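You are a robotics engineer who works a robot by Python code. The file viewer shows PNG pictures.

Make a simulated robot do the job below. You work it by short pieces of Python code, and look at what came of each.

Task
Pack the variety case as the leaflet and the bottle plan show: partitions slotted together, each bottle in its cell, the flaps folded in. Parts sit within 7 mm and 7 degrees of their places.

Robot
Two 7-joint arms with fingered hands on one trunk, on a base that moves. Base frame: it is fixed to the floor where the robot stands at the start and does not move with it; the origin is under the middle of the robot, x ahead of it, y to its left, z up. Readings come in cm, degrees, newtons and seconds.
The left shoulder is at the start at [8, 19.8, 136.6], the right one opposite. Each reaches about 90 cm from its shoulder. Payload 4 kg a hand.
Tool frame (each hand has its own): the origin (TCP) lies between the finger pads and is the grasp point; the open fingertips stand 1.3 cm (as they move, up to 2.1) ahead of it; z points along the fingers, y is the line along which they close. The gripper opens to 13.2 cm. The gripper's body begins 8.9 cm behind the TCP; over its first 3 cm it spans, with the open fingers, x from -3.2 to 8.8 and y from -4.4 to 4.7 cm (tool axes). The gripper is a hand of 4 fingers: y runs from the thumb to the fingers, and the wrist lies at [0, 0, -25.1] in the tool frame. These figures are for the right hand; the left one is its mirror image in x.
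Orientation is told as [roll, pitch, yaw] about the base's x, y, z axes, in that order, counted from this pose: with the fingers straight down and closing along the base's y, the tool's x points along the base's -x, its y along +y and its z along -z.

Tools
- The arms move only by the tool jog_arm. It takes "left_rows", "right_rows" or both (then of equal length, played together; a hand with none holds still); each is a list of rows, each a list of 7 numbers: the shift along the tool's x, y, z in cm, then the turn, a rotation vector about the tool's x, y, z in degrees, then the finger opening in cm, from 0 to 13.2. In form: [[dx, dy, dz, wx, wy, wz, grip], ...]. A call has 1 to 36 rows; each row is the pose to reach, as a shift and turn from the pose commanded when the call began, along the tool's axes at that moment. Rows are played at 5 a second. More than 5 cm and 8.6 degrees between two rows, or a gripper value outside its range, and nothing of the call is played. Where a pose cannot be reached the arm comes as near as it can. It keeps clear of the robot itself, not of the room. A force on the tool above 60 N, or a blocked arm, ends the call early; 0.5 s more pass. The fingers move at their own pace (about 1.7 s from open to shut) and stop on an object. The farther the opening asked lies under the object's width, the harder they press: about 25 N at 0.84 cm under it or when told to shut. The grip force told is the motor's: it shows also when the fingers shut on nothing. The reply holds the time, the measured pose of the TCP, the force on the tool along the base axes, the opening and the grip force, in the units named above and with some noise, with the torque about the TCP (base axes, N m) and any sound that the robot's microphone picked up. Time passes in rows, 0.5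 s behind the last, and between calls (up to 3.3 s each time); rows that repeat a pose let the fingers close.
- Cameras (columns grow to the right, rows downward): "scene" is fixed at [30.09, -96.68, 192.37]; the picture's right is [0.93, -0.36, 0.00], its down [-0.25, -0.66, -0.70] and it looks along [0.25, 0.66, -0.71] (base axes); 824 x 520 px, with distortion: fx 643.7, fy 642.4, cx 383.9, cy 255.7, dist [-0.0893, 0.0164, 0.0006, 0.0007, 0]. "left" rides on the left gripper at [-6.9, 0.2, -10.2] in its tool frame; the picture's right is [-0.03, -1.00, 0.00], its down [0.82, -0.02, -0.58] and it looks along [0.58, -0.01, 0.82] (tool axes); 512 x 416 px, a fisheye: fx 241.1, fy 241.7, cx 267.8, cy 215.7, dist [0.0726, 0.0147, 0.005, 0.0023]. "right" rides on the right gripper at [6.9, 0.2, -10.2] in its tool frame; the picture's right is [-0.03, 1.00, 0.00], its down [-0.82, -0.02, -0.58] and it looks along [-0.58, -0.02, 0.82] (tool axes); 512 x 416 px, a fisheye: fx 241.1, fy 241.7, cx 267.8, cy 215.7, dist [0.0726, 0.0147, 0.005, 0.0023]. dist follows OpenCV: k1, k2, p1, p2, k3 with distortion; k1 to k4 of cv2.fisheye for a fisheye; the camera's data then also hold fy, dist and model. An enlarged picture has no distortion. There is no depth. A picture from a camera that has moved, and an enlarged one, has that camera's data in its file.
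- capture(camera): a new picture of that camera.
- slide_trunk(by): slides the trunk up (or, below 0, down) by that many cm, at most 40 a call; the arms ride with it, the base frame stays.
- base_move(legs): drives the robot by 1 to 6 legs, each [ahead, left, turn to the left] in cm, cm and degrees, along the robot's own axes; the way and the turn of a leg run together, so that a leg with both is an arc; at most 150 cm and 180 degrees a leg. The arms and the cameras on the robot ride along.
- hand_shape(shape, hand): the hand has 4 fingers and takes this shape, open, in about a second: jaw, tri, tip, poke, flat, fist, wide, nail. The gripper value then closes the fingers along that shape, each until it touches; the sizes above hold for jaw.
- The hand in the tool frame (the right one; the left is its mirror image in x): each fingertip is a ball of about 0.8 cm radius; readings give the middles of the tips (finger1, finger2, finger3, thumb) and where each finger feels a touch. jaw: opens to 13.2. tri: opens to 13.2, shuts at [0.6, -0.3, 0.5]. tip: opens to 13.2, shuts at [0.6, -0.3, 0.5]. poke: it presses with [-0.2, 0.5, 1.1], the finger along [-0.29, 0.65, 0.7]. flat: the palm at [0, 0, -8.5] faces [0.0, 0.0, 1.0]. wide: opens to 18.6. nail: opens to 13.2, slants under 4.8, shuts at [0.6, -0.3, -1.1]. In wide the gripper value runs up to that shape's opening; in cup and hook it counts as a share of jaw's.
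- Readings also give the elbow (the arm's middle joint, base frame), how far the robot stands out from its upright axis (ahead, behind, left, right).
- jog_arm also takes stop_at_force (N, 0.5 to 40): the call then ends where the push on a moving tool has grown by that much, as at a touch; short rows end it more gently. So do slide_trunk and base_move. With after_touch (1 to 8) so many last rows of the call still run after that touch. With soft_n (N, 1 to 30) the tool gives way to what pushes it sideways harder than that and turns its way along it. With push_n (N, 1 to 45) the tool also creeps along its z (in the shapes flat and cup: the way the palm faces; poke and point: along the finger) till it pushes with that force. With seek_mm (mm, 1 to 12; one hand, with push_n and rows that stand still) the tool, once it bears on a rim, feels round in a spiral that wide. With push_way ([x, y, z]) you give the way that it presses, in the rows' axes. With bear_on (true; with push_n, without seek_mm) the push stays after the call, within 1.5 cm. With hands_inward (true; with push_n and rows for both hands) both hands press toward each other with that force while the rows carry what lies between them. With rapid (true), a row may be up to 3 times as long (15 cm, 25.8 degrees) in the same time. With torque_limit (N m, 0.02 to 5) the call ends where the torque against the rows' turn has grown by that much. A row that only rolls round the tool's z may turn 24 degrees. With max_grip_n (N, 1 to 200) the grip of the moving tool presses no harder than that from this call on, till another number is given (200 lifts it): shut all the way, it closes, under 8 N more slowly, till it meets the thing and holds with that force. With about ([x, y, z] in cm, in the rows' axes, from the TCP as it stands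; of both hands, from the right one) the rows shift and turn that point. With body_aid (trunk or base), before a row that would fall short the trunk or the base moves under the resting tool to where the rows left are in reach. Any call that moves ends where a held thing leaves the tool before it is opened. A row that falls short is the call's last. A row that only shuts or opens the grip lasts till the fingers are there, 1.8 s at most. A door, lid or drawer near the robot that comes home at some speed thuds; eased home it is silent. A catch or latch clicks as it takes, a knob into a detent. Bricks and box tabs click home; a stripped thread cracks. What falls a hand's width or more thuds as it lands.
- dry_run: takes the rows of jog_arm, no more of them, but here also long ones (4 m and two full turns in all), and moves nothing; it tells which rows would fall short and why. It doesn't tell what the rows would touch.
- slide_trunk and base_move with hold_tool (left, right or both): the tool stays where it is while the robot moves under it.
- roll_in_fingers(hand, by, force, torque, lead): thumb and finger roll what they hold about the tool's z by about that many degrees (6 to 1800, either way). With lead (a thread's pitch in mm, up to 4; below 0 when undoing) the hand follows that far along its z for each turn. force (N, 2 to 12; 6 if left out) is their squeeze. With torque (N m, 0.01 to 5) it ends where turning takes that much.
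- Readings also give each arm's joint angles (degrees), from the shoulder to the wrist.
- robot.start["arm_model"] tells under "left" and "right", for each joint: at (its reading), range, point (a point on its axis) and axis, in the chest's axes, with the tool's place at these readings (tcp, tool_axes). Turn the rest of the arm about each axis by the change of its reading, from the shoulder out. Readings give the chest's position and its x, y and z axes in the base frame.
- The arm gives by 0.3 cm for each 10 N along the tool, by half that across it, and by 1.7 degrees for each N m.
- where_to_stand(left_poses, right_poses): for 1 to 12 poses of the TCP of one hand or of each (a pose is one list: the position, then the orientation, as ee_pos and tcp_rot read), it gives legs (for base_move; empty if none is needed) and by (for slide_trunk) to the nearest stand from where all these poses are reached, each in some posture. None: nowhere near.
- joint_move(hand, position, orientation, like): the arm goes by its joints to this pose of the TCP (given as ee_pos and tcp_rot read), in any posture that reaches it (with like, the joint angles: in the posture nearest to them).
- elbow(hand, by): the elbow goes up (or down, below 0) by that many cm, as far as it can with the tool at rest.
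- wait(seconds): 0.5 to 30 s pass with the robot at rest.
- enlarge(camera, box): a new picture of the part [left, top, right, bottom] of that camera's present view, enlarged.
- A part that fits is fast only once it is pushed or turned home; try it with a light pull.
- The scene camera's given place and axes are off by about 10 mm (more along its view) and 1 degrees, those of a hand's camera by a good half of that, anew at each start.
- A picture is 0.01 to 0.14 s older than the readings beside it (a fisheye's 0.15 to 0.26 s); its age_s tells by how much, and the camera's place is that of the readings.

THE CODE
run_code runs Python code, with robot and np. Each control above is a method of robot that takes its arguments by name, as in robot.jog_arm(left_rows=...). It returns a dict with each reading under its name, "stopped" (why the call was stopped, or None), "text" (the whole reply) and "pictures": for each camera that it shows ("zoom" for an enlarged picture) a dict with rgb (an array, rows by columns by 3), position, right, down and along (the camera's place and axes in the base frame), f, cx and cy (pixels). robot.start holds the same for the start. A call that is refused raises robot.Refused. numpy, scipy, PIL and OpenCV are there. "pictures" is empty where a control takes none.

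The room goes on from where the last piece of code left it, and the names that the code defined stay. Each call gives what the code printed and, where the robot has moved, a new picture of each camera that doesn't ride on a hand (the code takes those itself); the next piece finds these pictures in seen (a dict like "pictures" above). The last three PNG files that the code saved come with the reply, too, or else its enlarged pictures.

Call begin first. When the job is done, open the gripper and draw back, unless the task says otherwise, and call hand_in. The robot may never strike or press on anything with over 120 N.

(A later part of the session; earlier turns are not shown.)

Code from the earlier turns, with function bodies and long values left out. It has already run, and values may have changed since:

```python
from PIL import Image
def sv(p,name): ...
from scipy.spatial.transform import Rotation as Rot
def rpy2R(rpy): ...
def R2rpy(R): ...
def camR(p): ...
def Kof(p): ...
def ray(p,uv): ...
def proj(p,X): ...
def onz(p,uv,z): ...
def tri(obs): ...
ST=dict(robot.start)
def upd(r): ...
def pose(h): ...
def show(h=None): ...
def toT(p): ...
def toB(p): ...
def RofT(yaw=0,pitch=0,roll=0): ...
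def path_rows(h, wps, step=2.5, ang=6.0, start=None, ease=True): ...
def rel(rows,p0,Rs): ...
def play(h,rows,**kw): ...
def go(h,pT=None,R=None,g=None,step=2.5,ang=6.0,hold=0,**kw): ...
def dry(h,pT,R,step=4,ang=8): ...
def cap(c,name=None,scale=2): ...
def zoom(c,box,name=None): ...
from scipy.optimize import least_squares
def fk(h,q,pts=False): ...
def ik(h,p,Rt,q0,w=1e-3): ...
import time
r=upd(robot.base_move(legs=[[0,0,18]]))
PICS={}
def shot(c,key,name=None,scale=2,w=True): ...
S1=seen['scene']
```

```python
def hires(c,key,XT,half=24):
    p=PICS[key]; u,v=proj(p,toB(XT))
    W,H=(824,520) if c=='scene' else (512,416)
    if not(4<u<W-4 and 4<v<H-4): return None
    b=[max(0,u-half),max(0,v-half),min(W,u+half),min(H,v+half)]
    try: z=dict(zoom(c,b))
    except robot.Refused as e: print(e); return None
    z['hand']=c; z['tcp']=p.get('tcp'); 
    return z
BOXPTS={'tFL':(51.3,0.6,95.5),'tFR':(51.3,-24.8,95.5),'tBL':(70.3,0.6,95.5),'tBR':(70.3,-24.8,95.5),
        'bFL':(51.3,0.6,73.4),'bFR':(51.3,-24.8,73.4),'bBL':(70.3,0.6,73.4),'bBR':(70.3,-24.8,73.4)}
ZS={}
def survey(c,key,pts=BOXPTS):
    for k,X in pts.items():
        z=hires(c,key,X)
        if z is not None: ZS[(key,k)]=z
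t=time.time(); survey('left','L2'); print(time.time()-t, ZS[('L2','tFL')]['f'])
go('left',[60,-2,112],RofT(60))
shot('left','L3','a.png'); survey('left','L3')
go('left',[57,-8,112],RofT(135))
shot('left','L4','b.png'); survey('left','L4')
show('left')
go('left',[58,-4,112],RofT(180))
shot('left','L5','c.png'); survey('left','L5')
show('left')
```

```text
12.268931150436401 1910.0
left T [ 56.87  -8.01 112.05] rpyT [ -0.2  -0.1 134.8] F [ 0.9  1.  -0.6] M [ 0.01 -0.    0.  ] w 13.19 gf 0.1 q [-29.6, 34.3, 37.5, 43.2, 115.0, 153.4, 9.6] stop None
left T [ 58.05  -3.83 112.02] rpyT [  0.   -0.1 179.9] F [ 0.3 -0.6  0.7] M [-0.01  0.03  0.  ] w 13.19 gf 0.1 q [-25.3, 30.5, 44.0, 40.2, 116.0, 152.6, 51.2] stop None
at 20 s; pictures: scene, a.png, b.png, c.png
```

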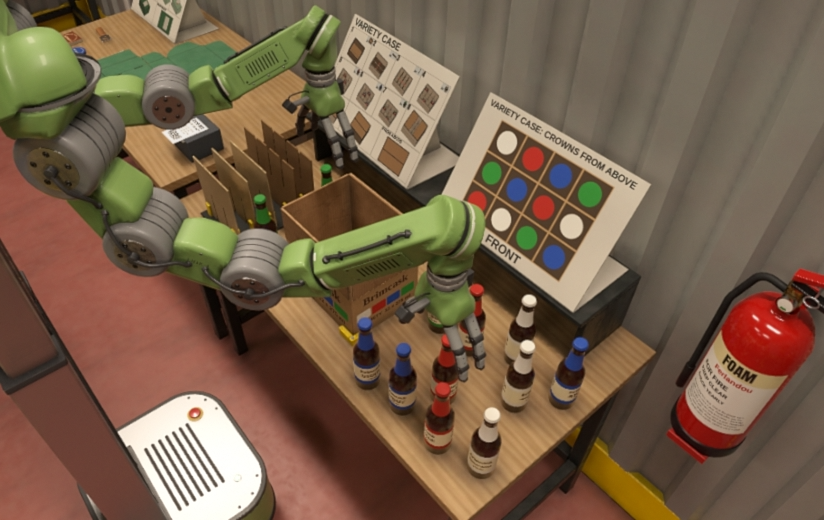

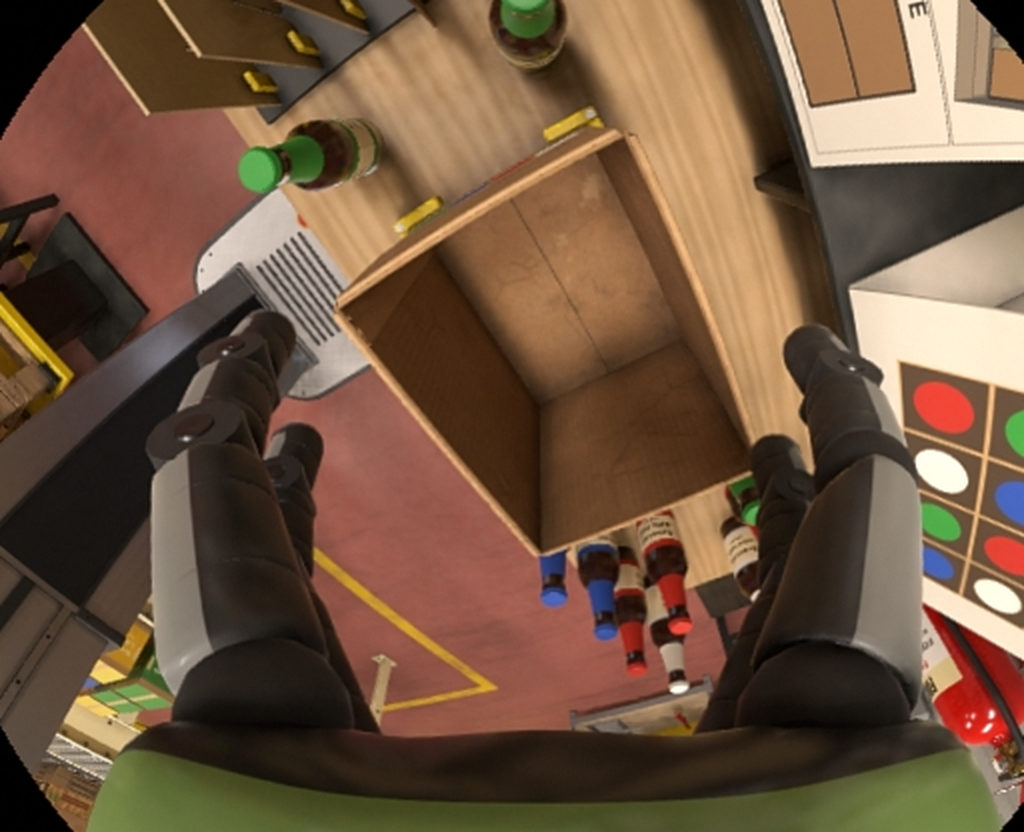

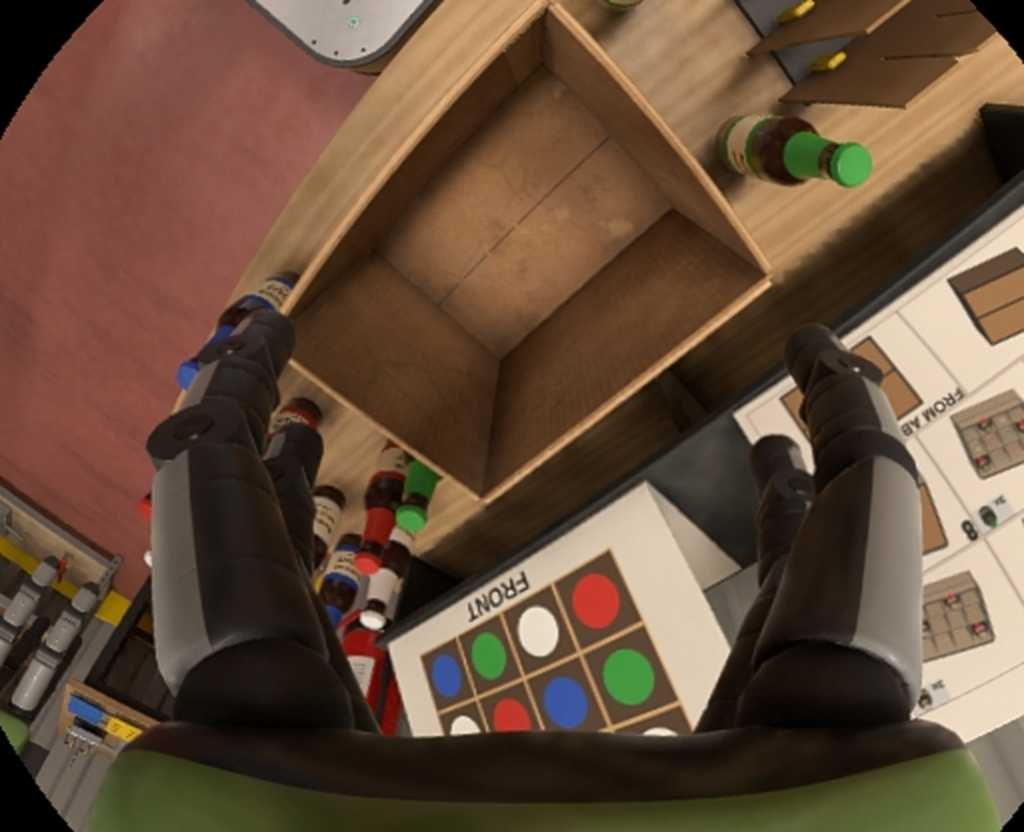

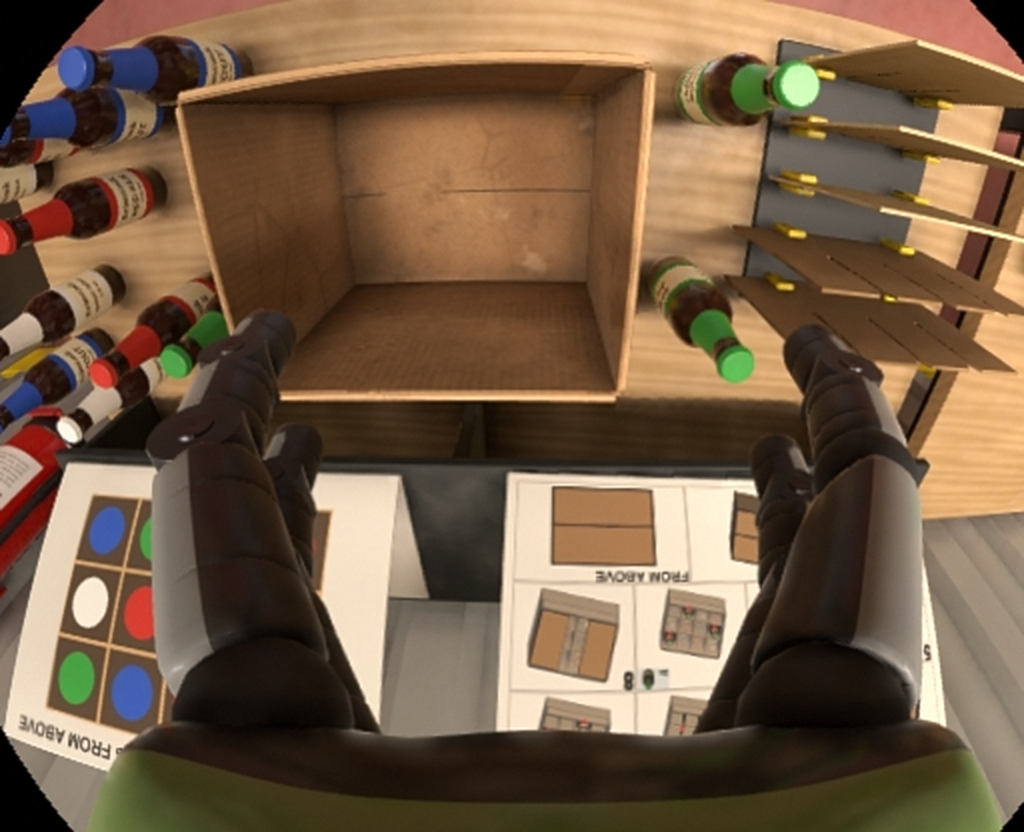

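```python
from PIL import ImageDraw
def montage(ims,name,cols=4,size=384,labels=None,grid=True):
    n=len(ims); rows=(n+cols-1)//cols; M=Image.new('RGB',(cols*size,rows*size))
    for i,a in enumerate(ims):
        if a is None: continue
        im=Image.fromarray(np.asarray(a)).resize((size,size),Image.LANCZOS); d=ImageDraw.Draw(im)
        if labels: d.text((4,4),str(labels[i]),fill=(255,255,0))
        d.rectangle([0,0,size-1,size-1],outline=(0,0,0))
        M.paste(im,((i%cols)*size,(i//cols)*size))
    M.save(name)
def gam(a,g=0.7): return (255*(a/255.)**g).astype(np.uint8)
tk=['tFL','tFR','tBL','tBR']; bk=['bFL','bFR','bBL','bBR']
for nm,views,ks in(('a.png',['L2','L3','L4','L5'],tk),('b.png',['L2','L3','L4','L5'],bk)):
    keys=[(v,k) for v in views for k in ks]
    montage([gam(ZS[k]['rgb']) if k in ZS else None for k in keys],nm,4,256,keys)
```

```text
at 20 s; pictures: a.png, b.png
```

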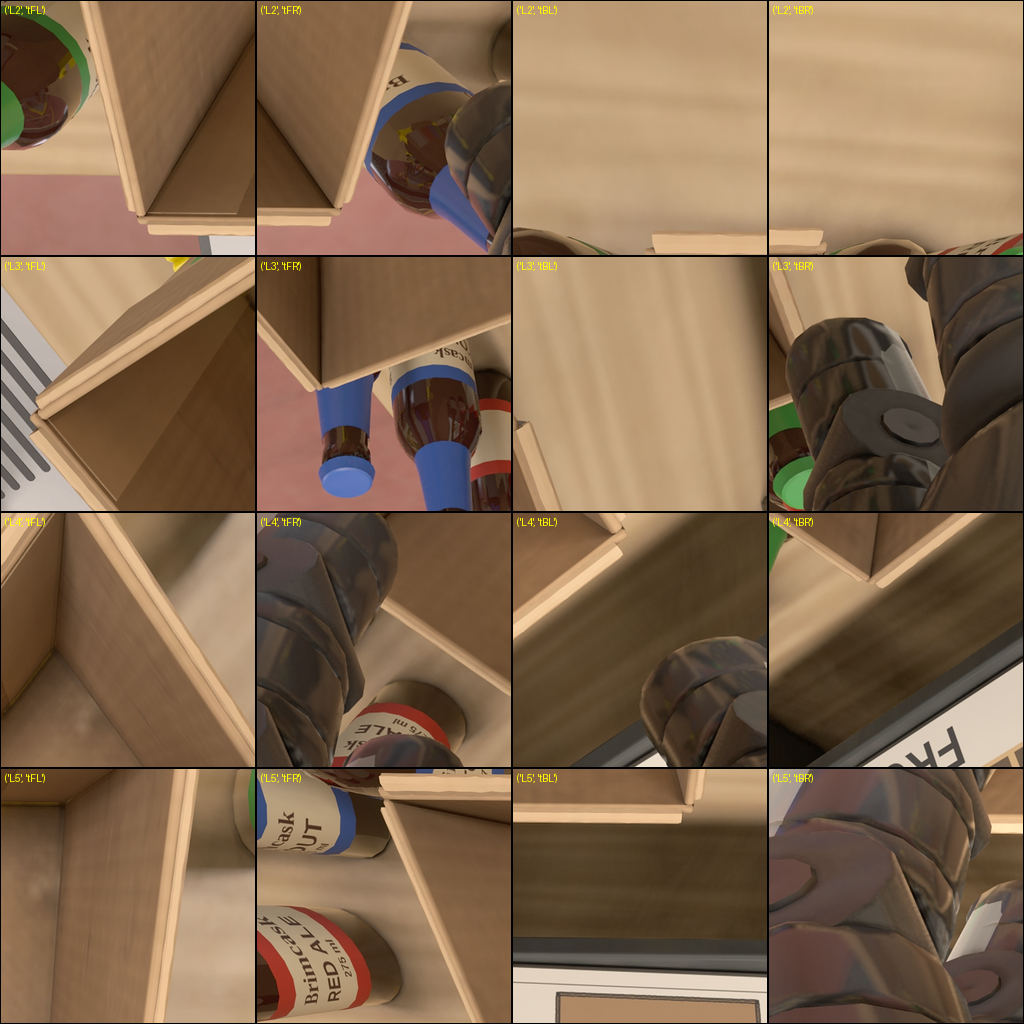

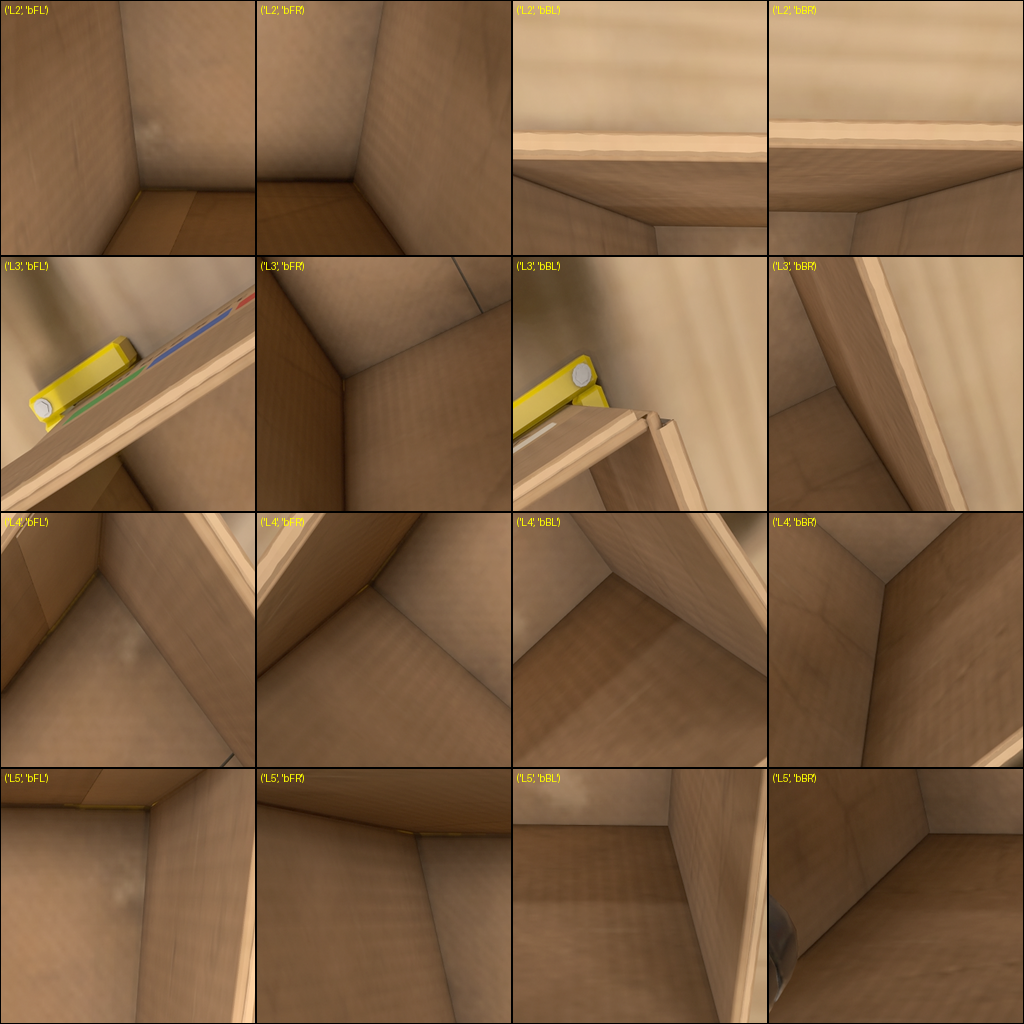

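```python
CAL={'left':np.zeros(6),'right':np.zeros(6),'scene':np.zeros(6)}
def cal(p,c=None):
    h=p.get('hand','scene'); c=CAL[h] if c is None else c
    Rc=camR(p); q=dict(p); Rn=Rc@Rot.from_rotvec(np.radians(c[:3])).as_matrix()
    q['position']=np.array(p['position'])+Rc@c[3:]; q['right'],q['down'],q['along']=Rn.T
    return q
OB=[]
def ob(view,tile,pt,u,v,s=2): OB.append((ZS[(view,tile)],pt,(u*s+ (s-1)/2,v*s+(s-1)/2)))
for a in [('L2','tFL',145,213),('L2','tFR',79,207),('L3','tFL',48,164),('L3','tFR',65,130),('L4','tBL',100,20),('L4','tBR',104,65),('L5','tFR',136,35),('L5','tBL',172,35),
 ('L2','bFL',140,190),('L2','bFR',99,181),('L2','bBL',143,226),('L2','bBR',88,212),('L3','bFR',88,122),('L3','bBR',67,131),('L4','bFL',99,60),('L4','bFR',116,73),('L4','bBL',101,60),('L4','bBR',118,71),('L5','bFL',150,40),('L5','bFR',160,68),('L5','bBL',156,57),('L5','bBR',161,65)]:
    ob(a[0],a[1],a[1],a[2],a[3])
ob('L3','bBL','tBL',136,170)
z=dict(PICS['L2z3']); z['hand']='left'; OB.append((z,'tBL',(160,232)))
def boxpt(b,k):
    cx,cy,yw,Lx,Ly,zb,zt=b
    l=np.array([(-.5 if k[1]=='F' else .5)*Lx,(.5 if k[2]=='L' else -.5)*Ly,0])
    return Rot.from_euler('z',yw,degrees=True).apply(l)+[cx,cy,zt if k[0]=='t' else zb]
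def angres(p,X,uv):
    d=ray(p,uv); v=X-p['position']; return np.cross(d,v)
def f(x):
    return np.r_[np.concatenate([angres(cal(p,x[7:]),toB(boxpt(x[:7],k)),uv) for p,k,uv in OB]),x[7:10]*0.1,x[10:]*0.1]
s=least_squares(f,np.r_[59,-12,0,19,25,73,95,np.zeros(6)])
print(s.x); print(np.linalg.norm(s.fun[:-6].reshape(-1,3),axis=1))
BOX=s.x[:7]; CAL['left']=s.x[7:]
```

```text
[ 57.72 -11.19   1.15  18.58  24.85  72.69  95.63  -0.06  -0.18  -0.35  -0.12   0.21   0.02]
[0.01 0.1  0.08 0.06 0.06 0.1  0.06 0.05 0.12 0.1  0.05 0.01 0.12 0.05 0.12 0.11 0.06 0.04 0.07 0.02 0.07 0.08 0.1  0.02]
at 20 s; pictures: none, as the robot has not moved
```

```python
cB=toB([BOX[0],BOX[1],0]); YAW=18+BOX[2]; RT=Rot.from_euler('z',YAW,degrees=True).as_matrix()
BOX[:2]=toT(cB)[:2]; BOX[2]=0; print(YAW,BOX)
print(dry('left',[54,24,108],RofT(180)))
go('left',[56,24,112],RofT(180))
go('left',[53,24,106],RofT(180))
shot('left','L6','a.png')
PICS['L6z']=zoom('left',[150,10,400,260],'b.png'); PICS['L6z']['hand']='left'
show('left')
```

```text
19.145010924080122 [ 57.49 -12.34   0.    18.58  24.85  72.69  95.63]
every row is in reach
left fingertips at the last pose, as now bent (base frame): [[43.8, 32.6, 107.3], [47.2, 33.8, 107.3], [42.2, 47.8, 107.3], [38.8, 46.6, 107.3]]
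left T [ 52.93  23.97 106.18] rpyT [  -0.1    0.3 -179.7] F [ 0.1  0.5 -0.2] M [-0.01  0.03 -0.01] w 13.19 gf 0.1 q [7.0, -8.6, 78.6, 40.1, 125.0, 141.4, 29.4] stop None
at 25 s; pictures: scene, a.png, b.png
```

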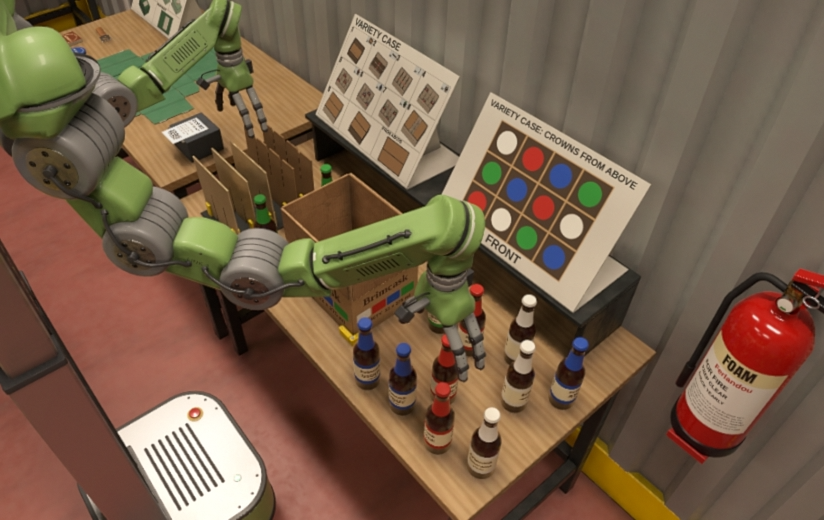

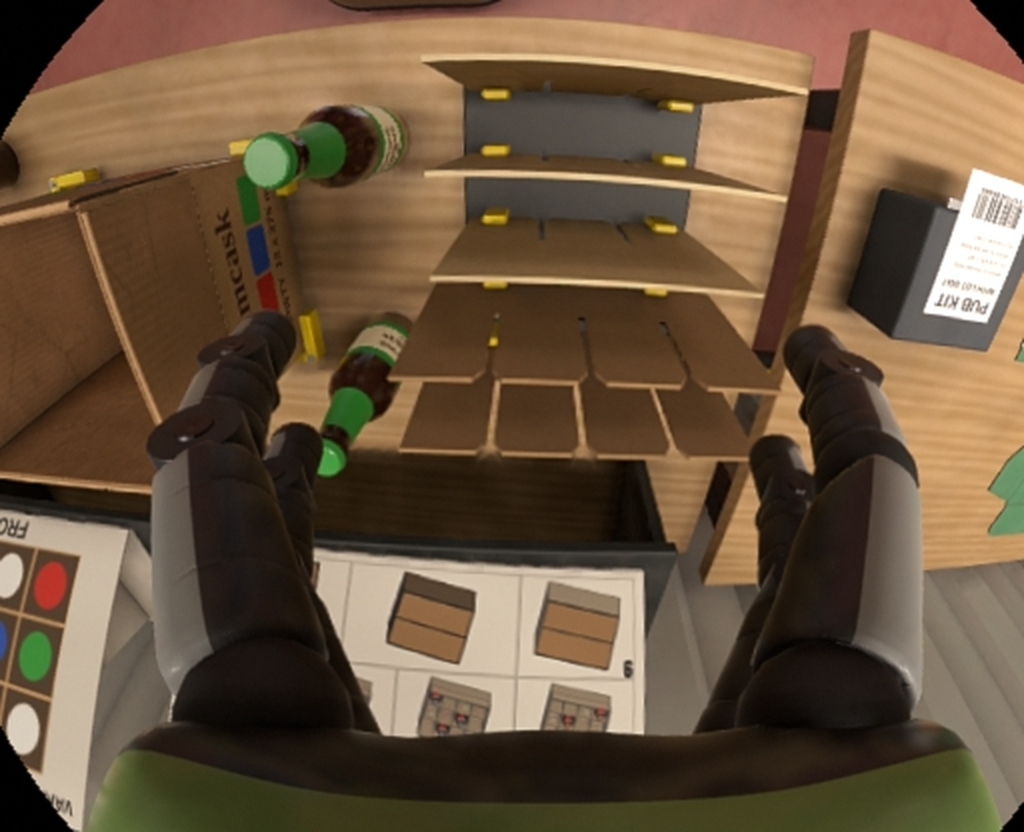

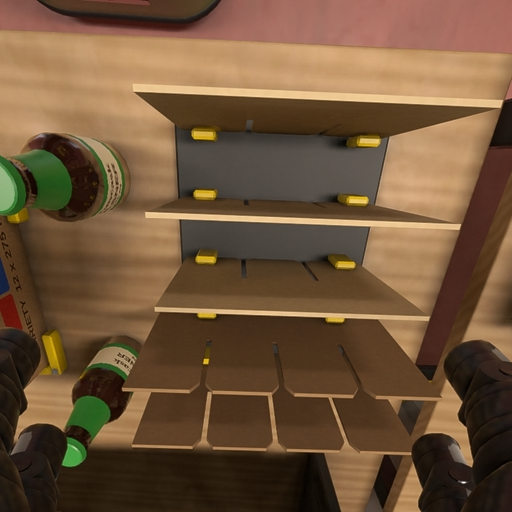

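```python
PICS['L6z2']=zoom('left',[190,170,300,240],'c.png'); PICS['L6z2']['hand']='left'
go('left',[56,24,108],RofT(90))
go('left',[60,24,108],RofT(0))
shot('left','L7','a.png')
PICS['L7z']=zoom('left',[110,20,350,260],'b.png'); PICS['L7z']['hand']='left'
show('left')
```

```text
left T [ 60.04  24.06 107.61] rpyT [-0.1  0.   0.2] F [ 1.1 -0.1 -0.4] M [-0.01  0.   -0.02] w 13.19 gf 0.1 q [6.4, 14.7, 76.6, 11.7, 133.9, 129.0, -141.5] stop None
at 33 s; pictures: scene, c.png, a.png, b.png
```

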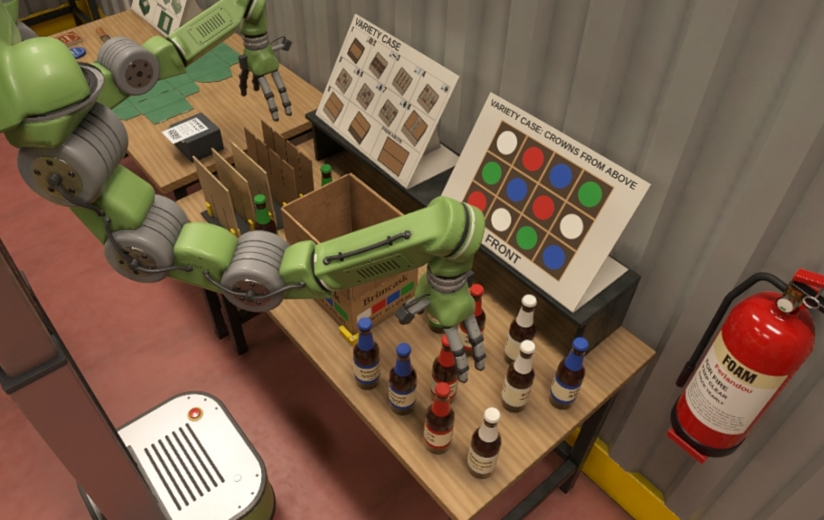

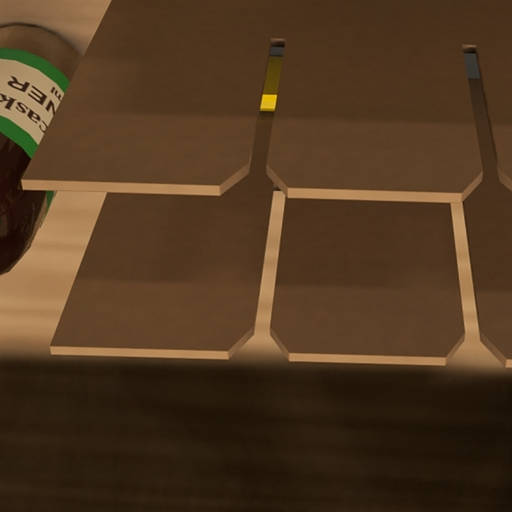

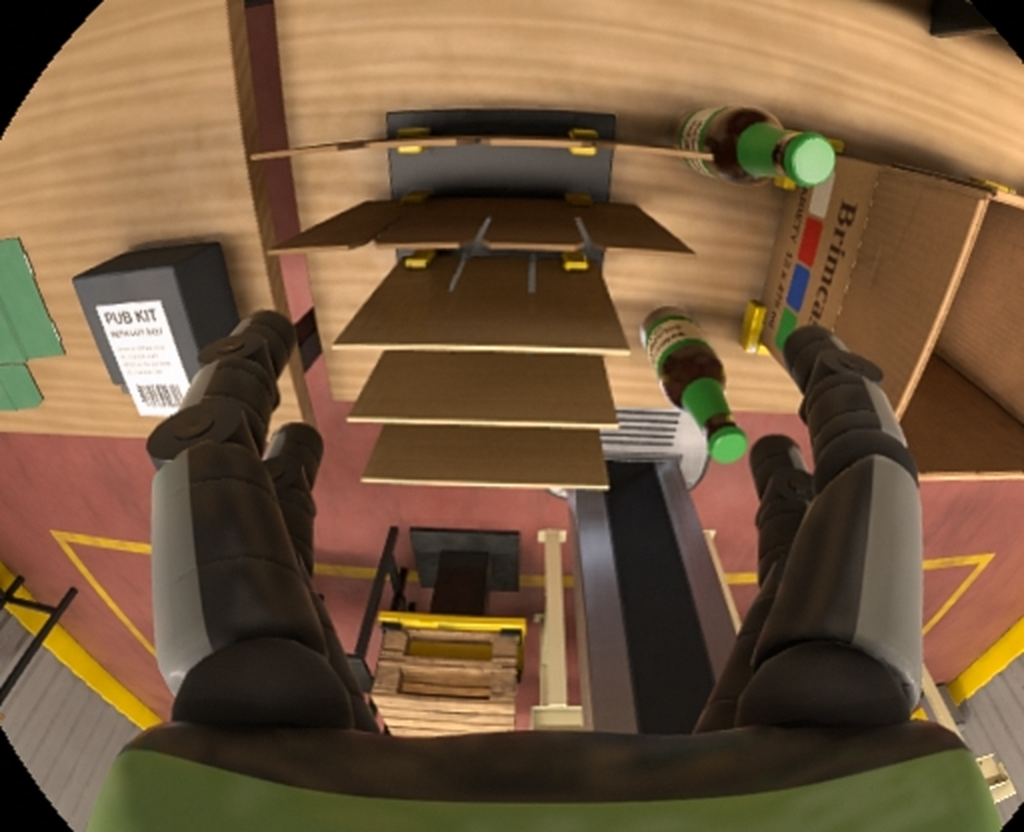

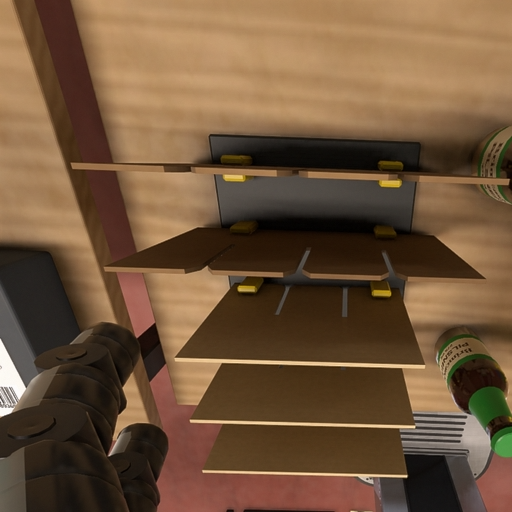

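```python
A=cal(PICS['L6z']);B=cal(PICS['L7z'])
PART={}
for k,(a0,a1,b1,b0) in {'S1':((133,88),(502,104),(203,471),(407,476)),'S2':((146,215),(460,227),(190,421),(415,426)),'S3':((155,308),(431,319),(175,358),(426,366)),'La':((125,390),(440,396),(104,268),(486,280)),'Lb':((132,446),(410,454),(71,165),(510,183))}.items():
    X0,e0=tri([(A,a0),(B,b0)]);X1,e1=tri([(A,a1),(B,b1)]); X0=toT(X0);X1=toT(X1); PART[k]=(X0,X1)
    print(k,X0,X1,'len',np.linalg.norm(X1-X0).round(2),'mid',(X0+X1)/2,'yaw',np.degrees(np.arctan2(-(X1-X0)[0],(X1-X0)[1])).round(2),e0[0].round(2),e1[0].round(2))
def onx(p,uv,x):
    d=toT(np.atleast_2d(ray(p,uv))); o=toT(p['position']); t=(x-o[0])/d[:,0]; X=o+d*t[:,None]; return X if len(X)>1 else X[0]
def ony(p,uv,y):
    d=toT(np.atleast_2d(ray(p,uv))); o=toT(p['position']); t=(y-o[1])/d[:,1]; X=o+d*t[:,None]; return X if len(X)>1 else X[0]
def onzT(p,uv,z): return toT(onz(p,uv,z))
C=cal(PICS['L6z2']); zt=PART['La'][0][2]
print(onzT(C,[(23,179),(22,189),(220,184),(288,190),(462,194),(220,194)],zt))
x=onzT(C,(220,184),zt)[0]
print(onx(C,[(250,164),(267,165),(271,39),(285,39)],x))
print('rack plate',onzT(B,[(209,135),(420,142)],73.2))
print('S3 slots',onx(B,[(278,314),(345,317),(343,288),(347,288),(233,284),(400,288)],PART['S3'][0][0]+0.15))
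print('green caps',toT(tri([(cal(PICS['L6']),(268/2,160/2)),(cal(PICS['L7']),(729/2,444/2))])[0]),toT(tri([(cal(PICS['L6']),(330/2,463/2)),(cal(PICS['L7']),(812/2,159/2))])[0]))
```

```text
S1 [43.32 18.41 91.72] [43.33 36.76 91.68] len 18.35 mid [43.33 27.59 91.7 ] yaw -0.02 0.09 0.05
S2 [48.75 18.4  91.63] [48.77 36.75 91.71] len 18.35 mid [48.76 27.58 91.67] yaw -0.04 0.07 0.09
S3 [54.14 18.32 91.54] [54.24 36.85 91.61] len 18.52 mid [54.19 27.58 91.58] yaw -0.31 0.03 0.01
La [60.42 15.4  91.65] [60.35 39.94 91.31] len 24.54 mid [60.38 27.67 91.48] yaw 0.17 0.01 0.2
Lb [65.74 15.29 91.75] [65.86 39.33 91.87] len 24.04 mid [65.8  27.31 91.81] yaw -0.28 0.04 0.46
[[60.21 15.25 91.65]
 [60.51 15.18 91.65]
 [60.18 20.32 91.65]
 [60.3  22.08 91.65]
 [60.26 26.59 91.65]
 [60.48 20.31 91.65]]
[[60.18 21.   90.52]
 [60.18 21.45 90.55]
 [60.18 20.91 81.84]
 [60.18 21.37 81.8 ]]
rack plate [[67.85 37.36 73.2 ]
 [67.93 17.96 73.2 ]]
S3 slots [[54.29 30.8  81.57]
 [54.29 24.46 81.83]
 [54.29 24.76 72.11]
 [54.29 24.3  72.05]
 [54.29 37.38 71.91]
 [54.29 18.12 71.35]]
green caps [47.49 10.2  91.71] [66.57 10.2  92.36]
at 33 s; pictures: none, as the robot has not moved
```

```python
zoom('scene',[185,165,285,255],'a.png')
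zoom('left',[200,120,290,160],'b.png')
zoom('scene',[325,255,425,335],'c.png')
```

```text
at 33 s; pictures: a.png, b.png, c.png
```

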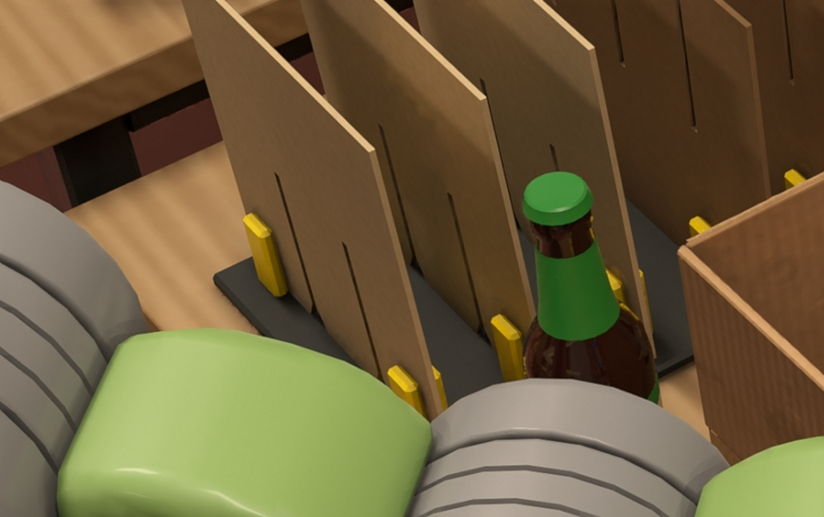

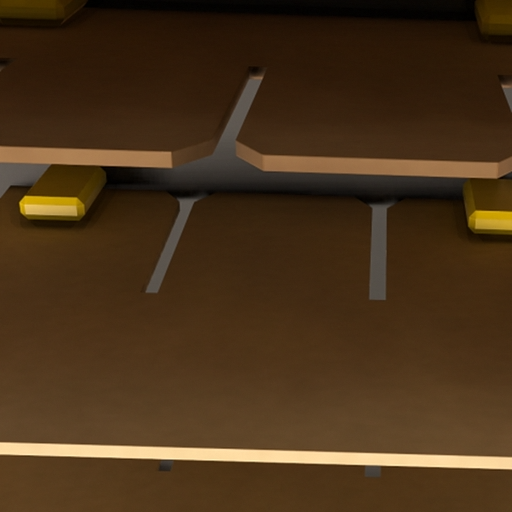

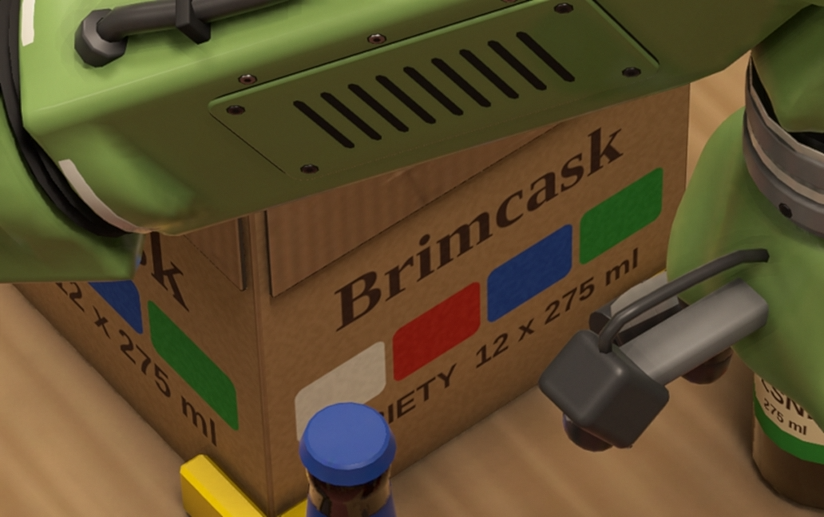

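```python
def baseT():
    x,y,hd=ST['robot x, y, heading']; c=np.array(ST['chest position']); ax=np.array(ST['chest axes'])
    return toT([c[0],c[1],0])[:2], np.degrees(np.arctan2(ax[0][1],ax[0][0]))-YAW
def base_to(x,y,hd=0,**kw):
    p,h=baseT(); d=Rot.from_euler('z',-h,degrees=True).apply([x-p[0],y-p[1],0])
    r=upd(robot.base_move(legs=[[float(d[0]),float(d[1]),float(hd-h)]],**kw))
    if r['stopped']: print('STOPPED',r['stopped'])
    print('base',baseT()); return r
print(baseT())
base_to(2.5,-12)
go('left',[60.3,27.5,104],RofT(90),g=2.0,hold=4)
show('left'); print(ST['left_fingertips'])
shot('left','L8','a.png')
u,v=proj(seen['scene'],pose('left')[0]+[0,0,3]); zoom('scene',[u-60,max(0,v-60),u+60,v+60],'b.png')
```

```text
(array([ 0.44, -0.13]), np.float64(-1.139487023934631))
base (array([  2.68, -12.37]), np.float64(-0.02153116682133316))
left T [ 60.25  27.75 104.13] rpyT [ 0.1  0.  89.8] F [-0.6 -0.1 -0.1] M [ 0.    0.03 -0.01] w 1.92 gf 0.1 q [21.7, 21.1, 53.9, 29.7, 131.5, 132.4, -70.5] stop None
[[-1.73, 1.81, 0.5], [1.81, 1.77, 0.45], [1.85, -1.78, 0.47], [-1.75, -1.76, 0.5]]
at 40 s; pictures: scene, a.png, b.png
```

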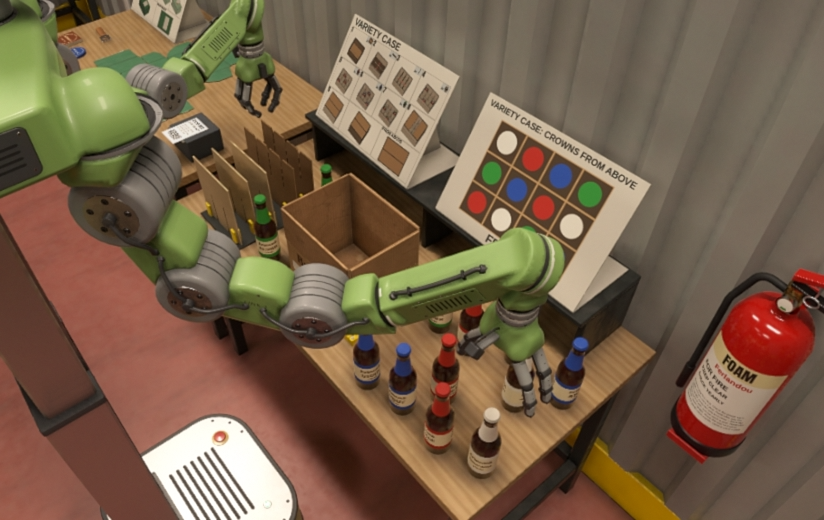

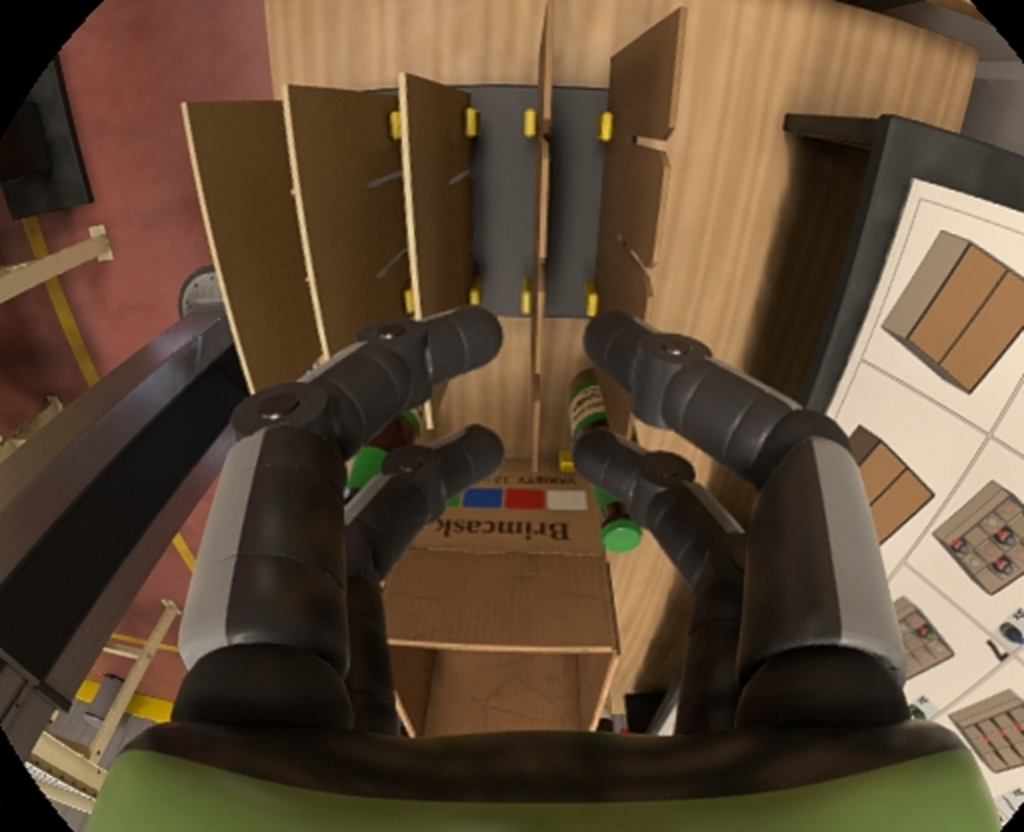

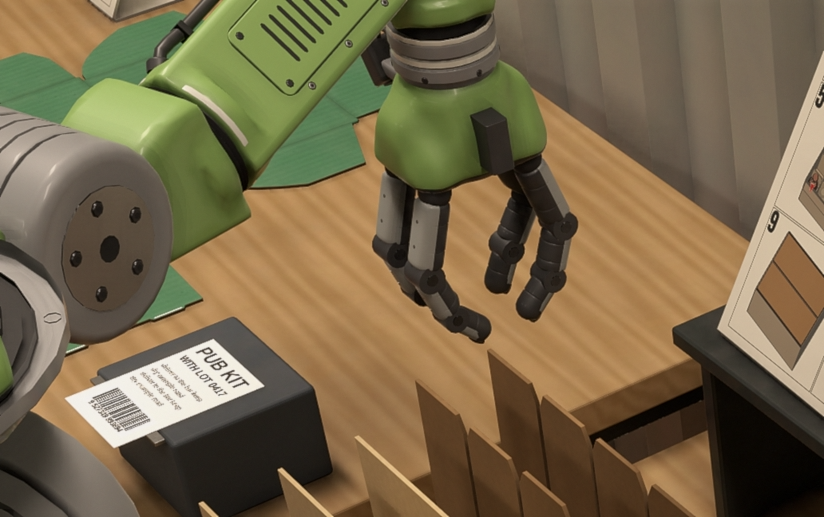

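```python
def tool_onx(p,uv,x):
    p=cal(p); P,Rt=p['tcp']; d=np.atleast_2d(ray(p,uv))@Rt; o=(p['position']-P)@Rt; t=(x-o[0])/d[:,0]; return o+d*t[:,None]
p=PICS['L8']
print('joints',tool_onx(p,np.array([(280,405),(388,332),(672,348)])/2,-2.7))
print('tip',tool_onx(p,np.array([(478,335),(610,338)])/2,-1.8))
print('outer',tool_onx(p,np.array([(470,307),(420,318),(360,335),(300,380),(240,405),(222,460),(185,640)])/2,-1.8))
print('outer',tool_onx(p,np.array([(620,312),(690,335),(760,385),(830,420),(862,470),(900,650)])/2,-1.8))
def tproj(p,Xt):
    P,Rt=p['tcp']; return proj(cal(p),np.array(Xt)@Rt.T+P)
def overlay_tips(h,key,name,box=None):
    p=PICS[key]; tips=np.array(ST[h+'_fingertips'])
    if box is None:
        uv=tproj(p,tips); box=[uv[:,0].min()-25,uv[:,1].min()-25,uv[:,0].max()+25,uv[:,1].max()+25]
    z=dict(zoom(h,box)); z['hand']=h; z['tcp']=p['tcp']; im=Image.fromarray(z['rgb']).resize((1024,1024),Image.LANCZOS); d=ImageDraw.Draw(im)
    P,Rt=p['tcp']; zc=cal(z)
    for t in tips:
        X=Rt@t+P; v=X-zc['position']; v/=np.linalg.norm(v); a=np.cross(v,[0.3,0.2,1]); a/=np.linalg.norm(a); b=np.cross(v,a)
        for th in np.linspace(0,2*np.pi,40):
            u=proj(zc,X+0.8*(a*np.cos(th)+b*np.sin(th)))*2+0.5; d.ellipse([u[0]-1,u[1]-1,u[0]+1,u[1]+1],fill=(255,0,0))
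    im.save(name); return z
overlay_tips('left','L8','a.png')
```

```text
joints [[-2.7   4.26 -4.04]
 [-2.7   3.16 -1.14]
 [-2.7  -2.69 -1.54]]
tip [[-1.8   1.49  0.75]
 [-1.8  -1.81  0.82]]
outer [[-1.8   1.94  2.7 ]
 [-1.8   3.2   1.84]
 [-1.8   4.54  0.72]
 [-1.8   5.18 -1.63]
 [-1.8   6.14 -2.67]
 [-1.8   5.53 -4.45]
 [-1.8   4.23 -7.86]]
outer [[-1.8  -2.34  2.69]
 [-1.8  -4.04  1.3 ]
 [-1.8  -5.02 -1.27]
 [-1.8  -6.16 -2.61]
 [-1.8  -5.99 -4.26]
 [-1.8  -4.59 -7.84]]
at 40 s; pictures: a.png
```

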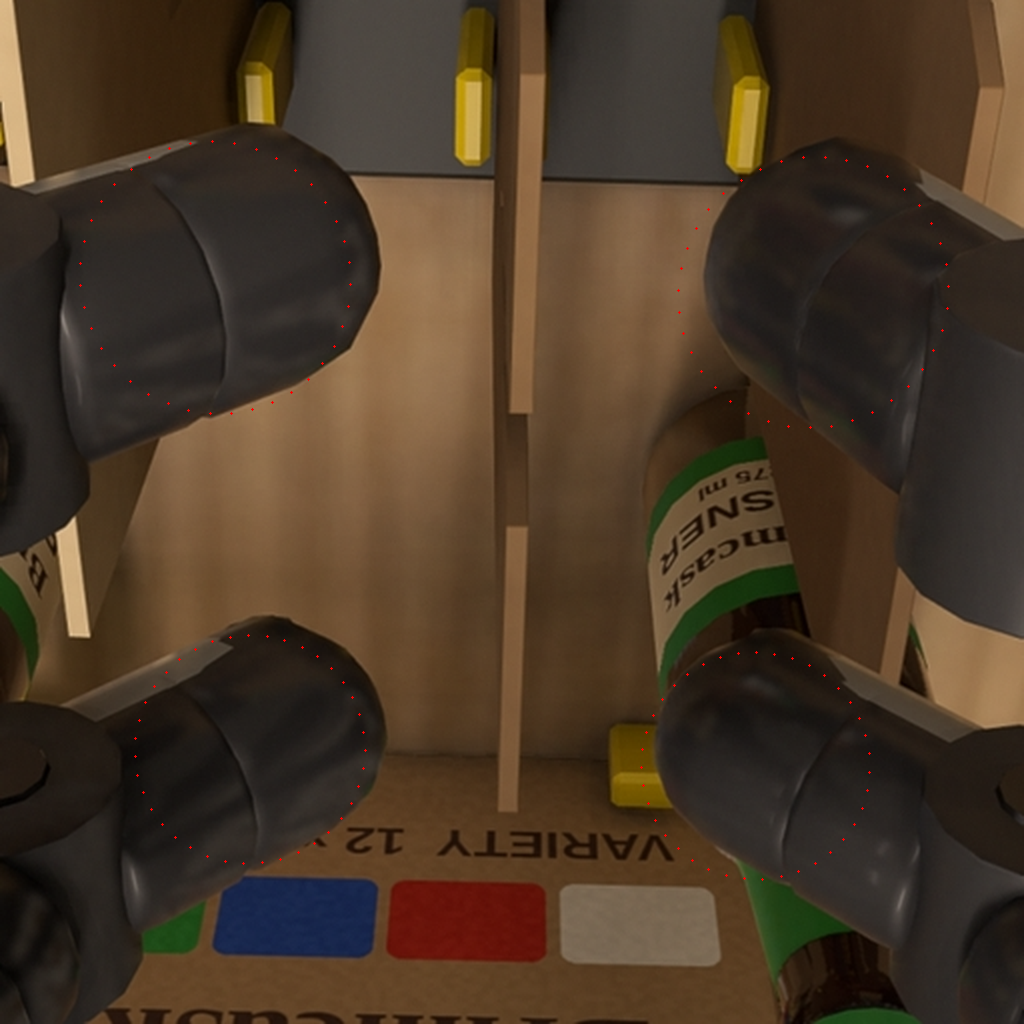

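```python
P=[];Cc=[]
for i in range(8):
    upd(robot.wait(seconds=0.5)); P.append(np.r_[ST['left_ee_pos'],ST['left_tcp_rot'],ST['left_joint angles'],ST['chest position']])
    c=robot.capture(camera='left')['pictures']['left']; Cc.append(np.r_[c['position'],c['along']*57.3,c['right']*57.3])
print(np.array(P)); print(np.array(Cc)); print(np.std(P,axis=0),np.std(Cc,axis=0))
for k,p in PICS.items():
    if p.get('tcp') is not None:
        Pp,Rt=p['tcp']; print(k,(p['position']-Pp)@Rt,(Rt.T@camR(p)).T.ravel().round(4).tolist())
```

```text
[[ 47.8   46.   104.13   0.1    0.1  108.9   21.8   21.1   53.9   29.7  131.5  132.4  -70.5    6.38 -10.42 141.54]
 [ 47.81  45.99 104.13   0.1    0.1  108.9   21.8   21.1   53.9   29.7  131.5  132.4  -70.5    6.38 -10.42 141.54]
 [ 47.8   45.99 104.13   0.1    0.1  108.9   21.8   21.1   53.9   29.7  131.5  132.4  -70.5    6.38 -10.42 141.54]
 [ 47.81  45.99 104.13   0.1    0.1  108.9   21.8   21.1   53.9   29.7  131.5  132.4  -70.5    6.38 -10.42 141.54]
 [ 47.81  45.99 104.13   0.1    0.1  108.9   21.8   21.1   53.9   29.7  131.5  132.4  -70.5    6.38 -10.42 141.54]
 [ 47.81  45.99 104.13   0.1    0.1  108.9   21.8   21.1   53.9   29.7  131.5  132.4  -70.5    6.38 -10.42 141.54]
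 [ 47.8   46.   104.13   0.1    0.1  108.9   21.8   21.1   53.9   29.7  131.5  132.4  -70.5    6.38 -10.42 141.54]
 [ 47.8   45.99 104.13   0.1    0.1  108.9   21.8   21.1   53.9   29.7  131.5  132.4  -70.5    6.38 -10.42 141.54]]
[[ 45.57  52.55 114.28  11.43 -31.1  -46.75  53.71  19.95  -0.14]
 [ 45.58  52.54 114.28  11.43 -31.1  -46.75  53.71  19.95  -0.14]
 [ 45.57  52.54 114.28  11.43 -31.1  -46.75  53.71  19.95  -0.14]
 [ 45.58  52.54 114.28  11.43 -31.1  -46.75  53.71  19.95  -0.14]
 [ 45.58  52.54 114.28  11.43 -31.1  -46.76  53.71  19.95  -0.14]
 [ 45.57  52.54 114.28  11.43 -31.1  -46.75  53.71  19.95  -0.14]
 [ 45.57  52.54 114.28  11.43 -31.1  -46.75  53.71  19.95  -0.14]
 [ 45.57  52.54 114.28  11.43 -31.1  -46.75  53.71  19.95  -0.14]]
[0.01 0.   0.   0.   0.   0.   0.   0.   0.   0.   0.   0.   0.   0.   0.   0.  ] [0. 0. 0. 0. 0. 0. 0. 0. 0.]
L1 [ -7.1    0.24 -10.11] [-0.0254, -0.9997, 0.0009, 0.8143, -0.0212, -0.58, 0.5798, -0.014, 0.8146]
R1 [  6.94   0.4  -10.14] [-0.026, 0.9997, 0.0001, -0.8163, -0.0212, -0.5772, -0.577, -0.0151, 0.8166]
L2 [ -6.92   0.21 -10.15] [-0.0244, -0.9997, -0.0001, 0.8153, -0.0199, -0.5787, 0.5785, -0.0142, 0.8156]
L3 [ -7.01   0.29 -10.05] [-0.0256, -0.9997, -0.0006, 0.8147, -0.0205, -0.5795, 0.5793, -0.0154, 0.815]
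L4 [-7.01 -0.05 -9.94] [-0.0261, -0.9997, 0.0002, 0.8153, -0.0214, -0.5786, 0.5784, -0.015, 0.8156]
L5 [ -6.91   0.14 -10.01] [-0.0278, -0.9996, -0.0002, 0.817, -0.0226, -0.5762, 0.5759, -0.0161, 0.8173]
L6 [ -6.84   0.07 -10.08] [-0.0241, -0.9997, 0.0005, 0.8158, -0.0199, -0.5779, 0.5778, -0.0135, 0.8161]
L7 [ -6.92   0.31 -10.12] [-0.0246, -0.9997, -0.0024, 0.815, -0.0186, -0.5792, 0.579, -0.0162, 0.8152]
L8 [ -6.9    0.01 -10.16] [-0.0258, -0.9997, 0.0006, 0.8166, -0.0214, -0.5768, 0.5766, -0.0144, 0.8169]
at 44 s; pictures: scene
```

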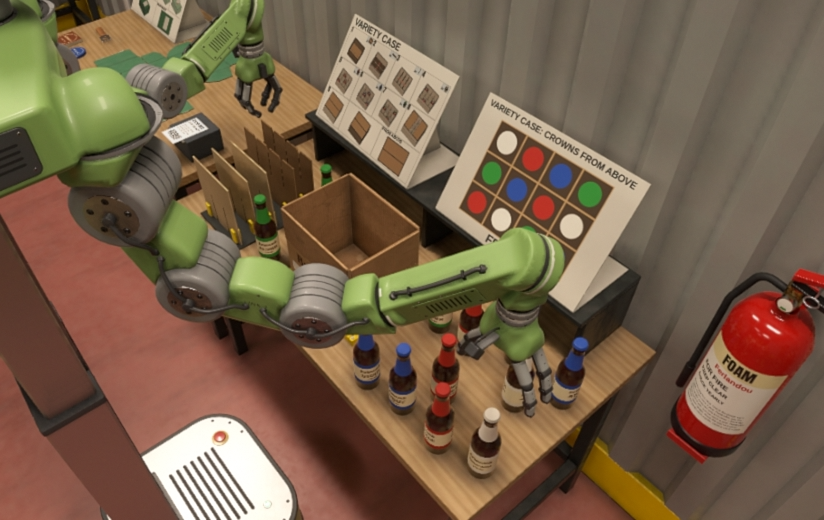

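```python
P=[];Cc=[]
for i in range(8):
    upd(robot.jog_arm(left_rows=[[0,0,-1,0,0,0,2],[0,0,0,0,0,0,2],[0,0,0,0,0,0,2]]))
    upd(robot.wait(seconds=0.5)); P.append(np.r_[ST['left_ee_pos'],ST['left_tcp_rot'],ST['left_joint angles'],ST['chest position']])
    c=robot.capture(camera='left')['pictures']['left']; Cc.append(np.r_[c['position'],c['along']*57.3,c['right']*57.3])
print(np.array(P)); print(np.array(Cc)); print(np.std(P,axis=0),np.std(Cc,axis=0))
```

```text
[[ 47.81  45.96 104.17   0.1    0.1  108.9   21.7   21.1   53.9   29.8  131.4  132.5  -70.5    6.37 -10.43 141.54]
 [ 47.78  45.95 104.11   0.1    0.1  108.9   21.8   21.1   53.8   30.   131.5  132.5  -70.5    6.36 -10.43 141.54]
 [ 47.8   45.94 104.17   0.1    0.1  108.9   21.7   21.1   53.9   30.   131.4  132.6  -70.6    6.37 -10.43 141.54]
 [ 47.81  45.98 104.13   0.1    0.1  108.9   21.8   21.2   53.7   30.1  131.4  132.5  -70.6    6.37 -10.43 141.54]
 [ 47.94  45.99 104.01   0.1    0.1  108.9   21.8   21.3   53.5   30.   131.4  132.6  -70.6    6.37 -10.43 141.54]
 [ 47.85  45.94 104.08   0.1    0.1  108.9   21.8   21.4   53.5   30.1  131.4  132.6  -70.7    6.37 -10.43 141.54]
 [ 47.77  45.99 104.28   0.1    0.1  108.9   21.9   21.2   53.6   30.2  131.2  132.8  -70.8    6.37 -10.43 141.54]
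 [ 47.81  45.9  104.26   0.1    0.1  108.9   21.8   21.1   53.8   30.3  131.1  133.   -70.9    6.37 -10.43 141.54]]
[[ 45.57  52.51 114.32  11.43 -31.09 -46.76  53.71  19.95  -0.13]
 [ 45.55  52.5  114.25  11.44 -31.09 -46.76  53.71  19.95  -0.13]
 [ 45.49  52.43 114.19  11.55 -31.11 -46.72  53.68  20.04  -0.08]
 [ 45.5   52.48 114.15  11.55 -31.11 -46.72  53.68  20.04  -0.08]
 [ 45.65  52.54 114.2   11.53 -31.03 -46.77  53.66  20.08  -0.08]
 [ 45.6   52.59 114.18  11.53 -31.03 -46.77  53.66  20.08  -0.09]
 [ 45.47  52.55 114.12  11.51 -31.07 -46.75  53.7   19.98  -0.06]
 [ 45.45  52.51 114.16  11.5  -31.07 -46.75  53.7   19.98  -0.06]]
[0.05 0.03 0.08 0.   0.   0.   0.06 0.11 0.15 0.14 0.12 0.17 0.13 0.   0.   0.  ] [0.06 0.04 0.06 0.04 0.03 0.02 0.02 0.05 0.02]
at 54 s; pictures: scene
```

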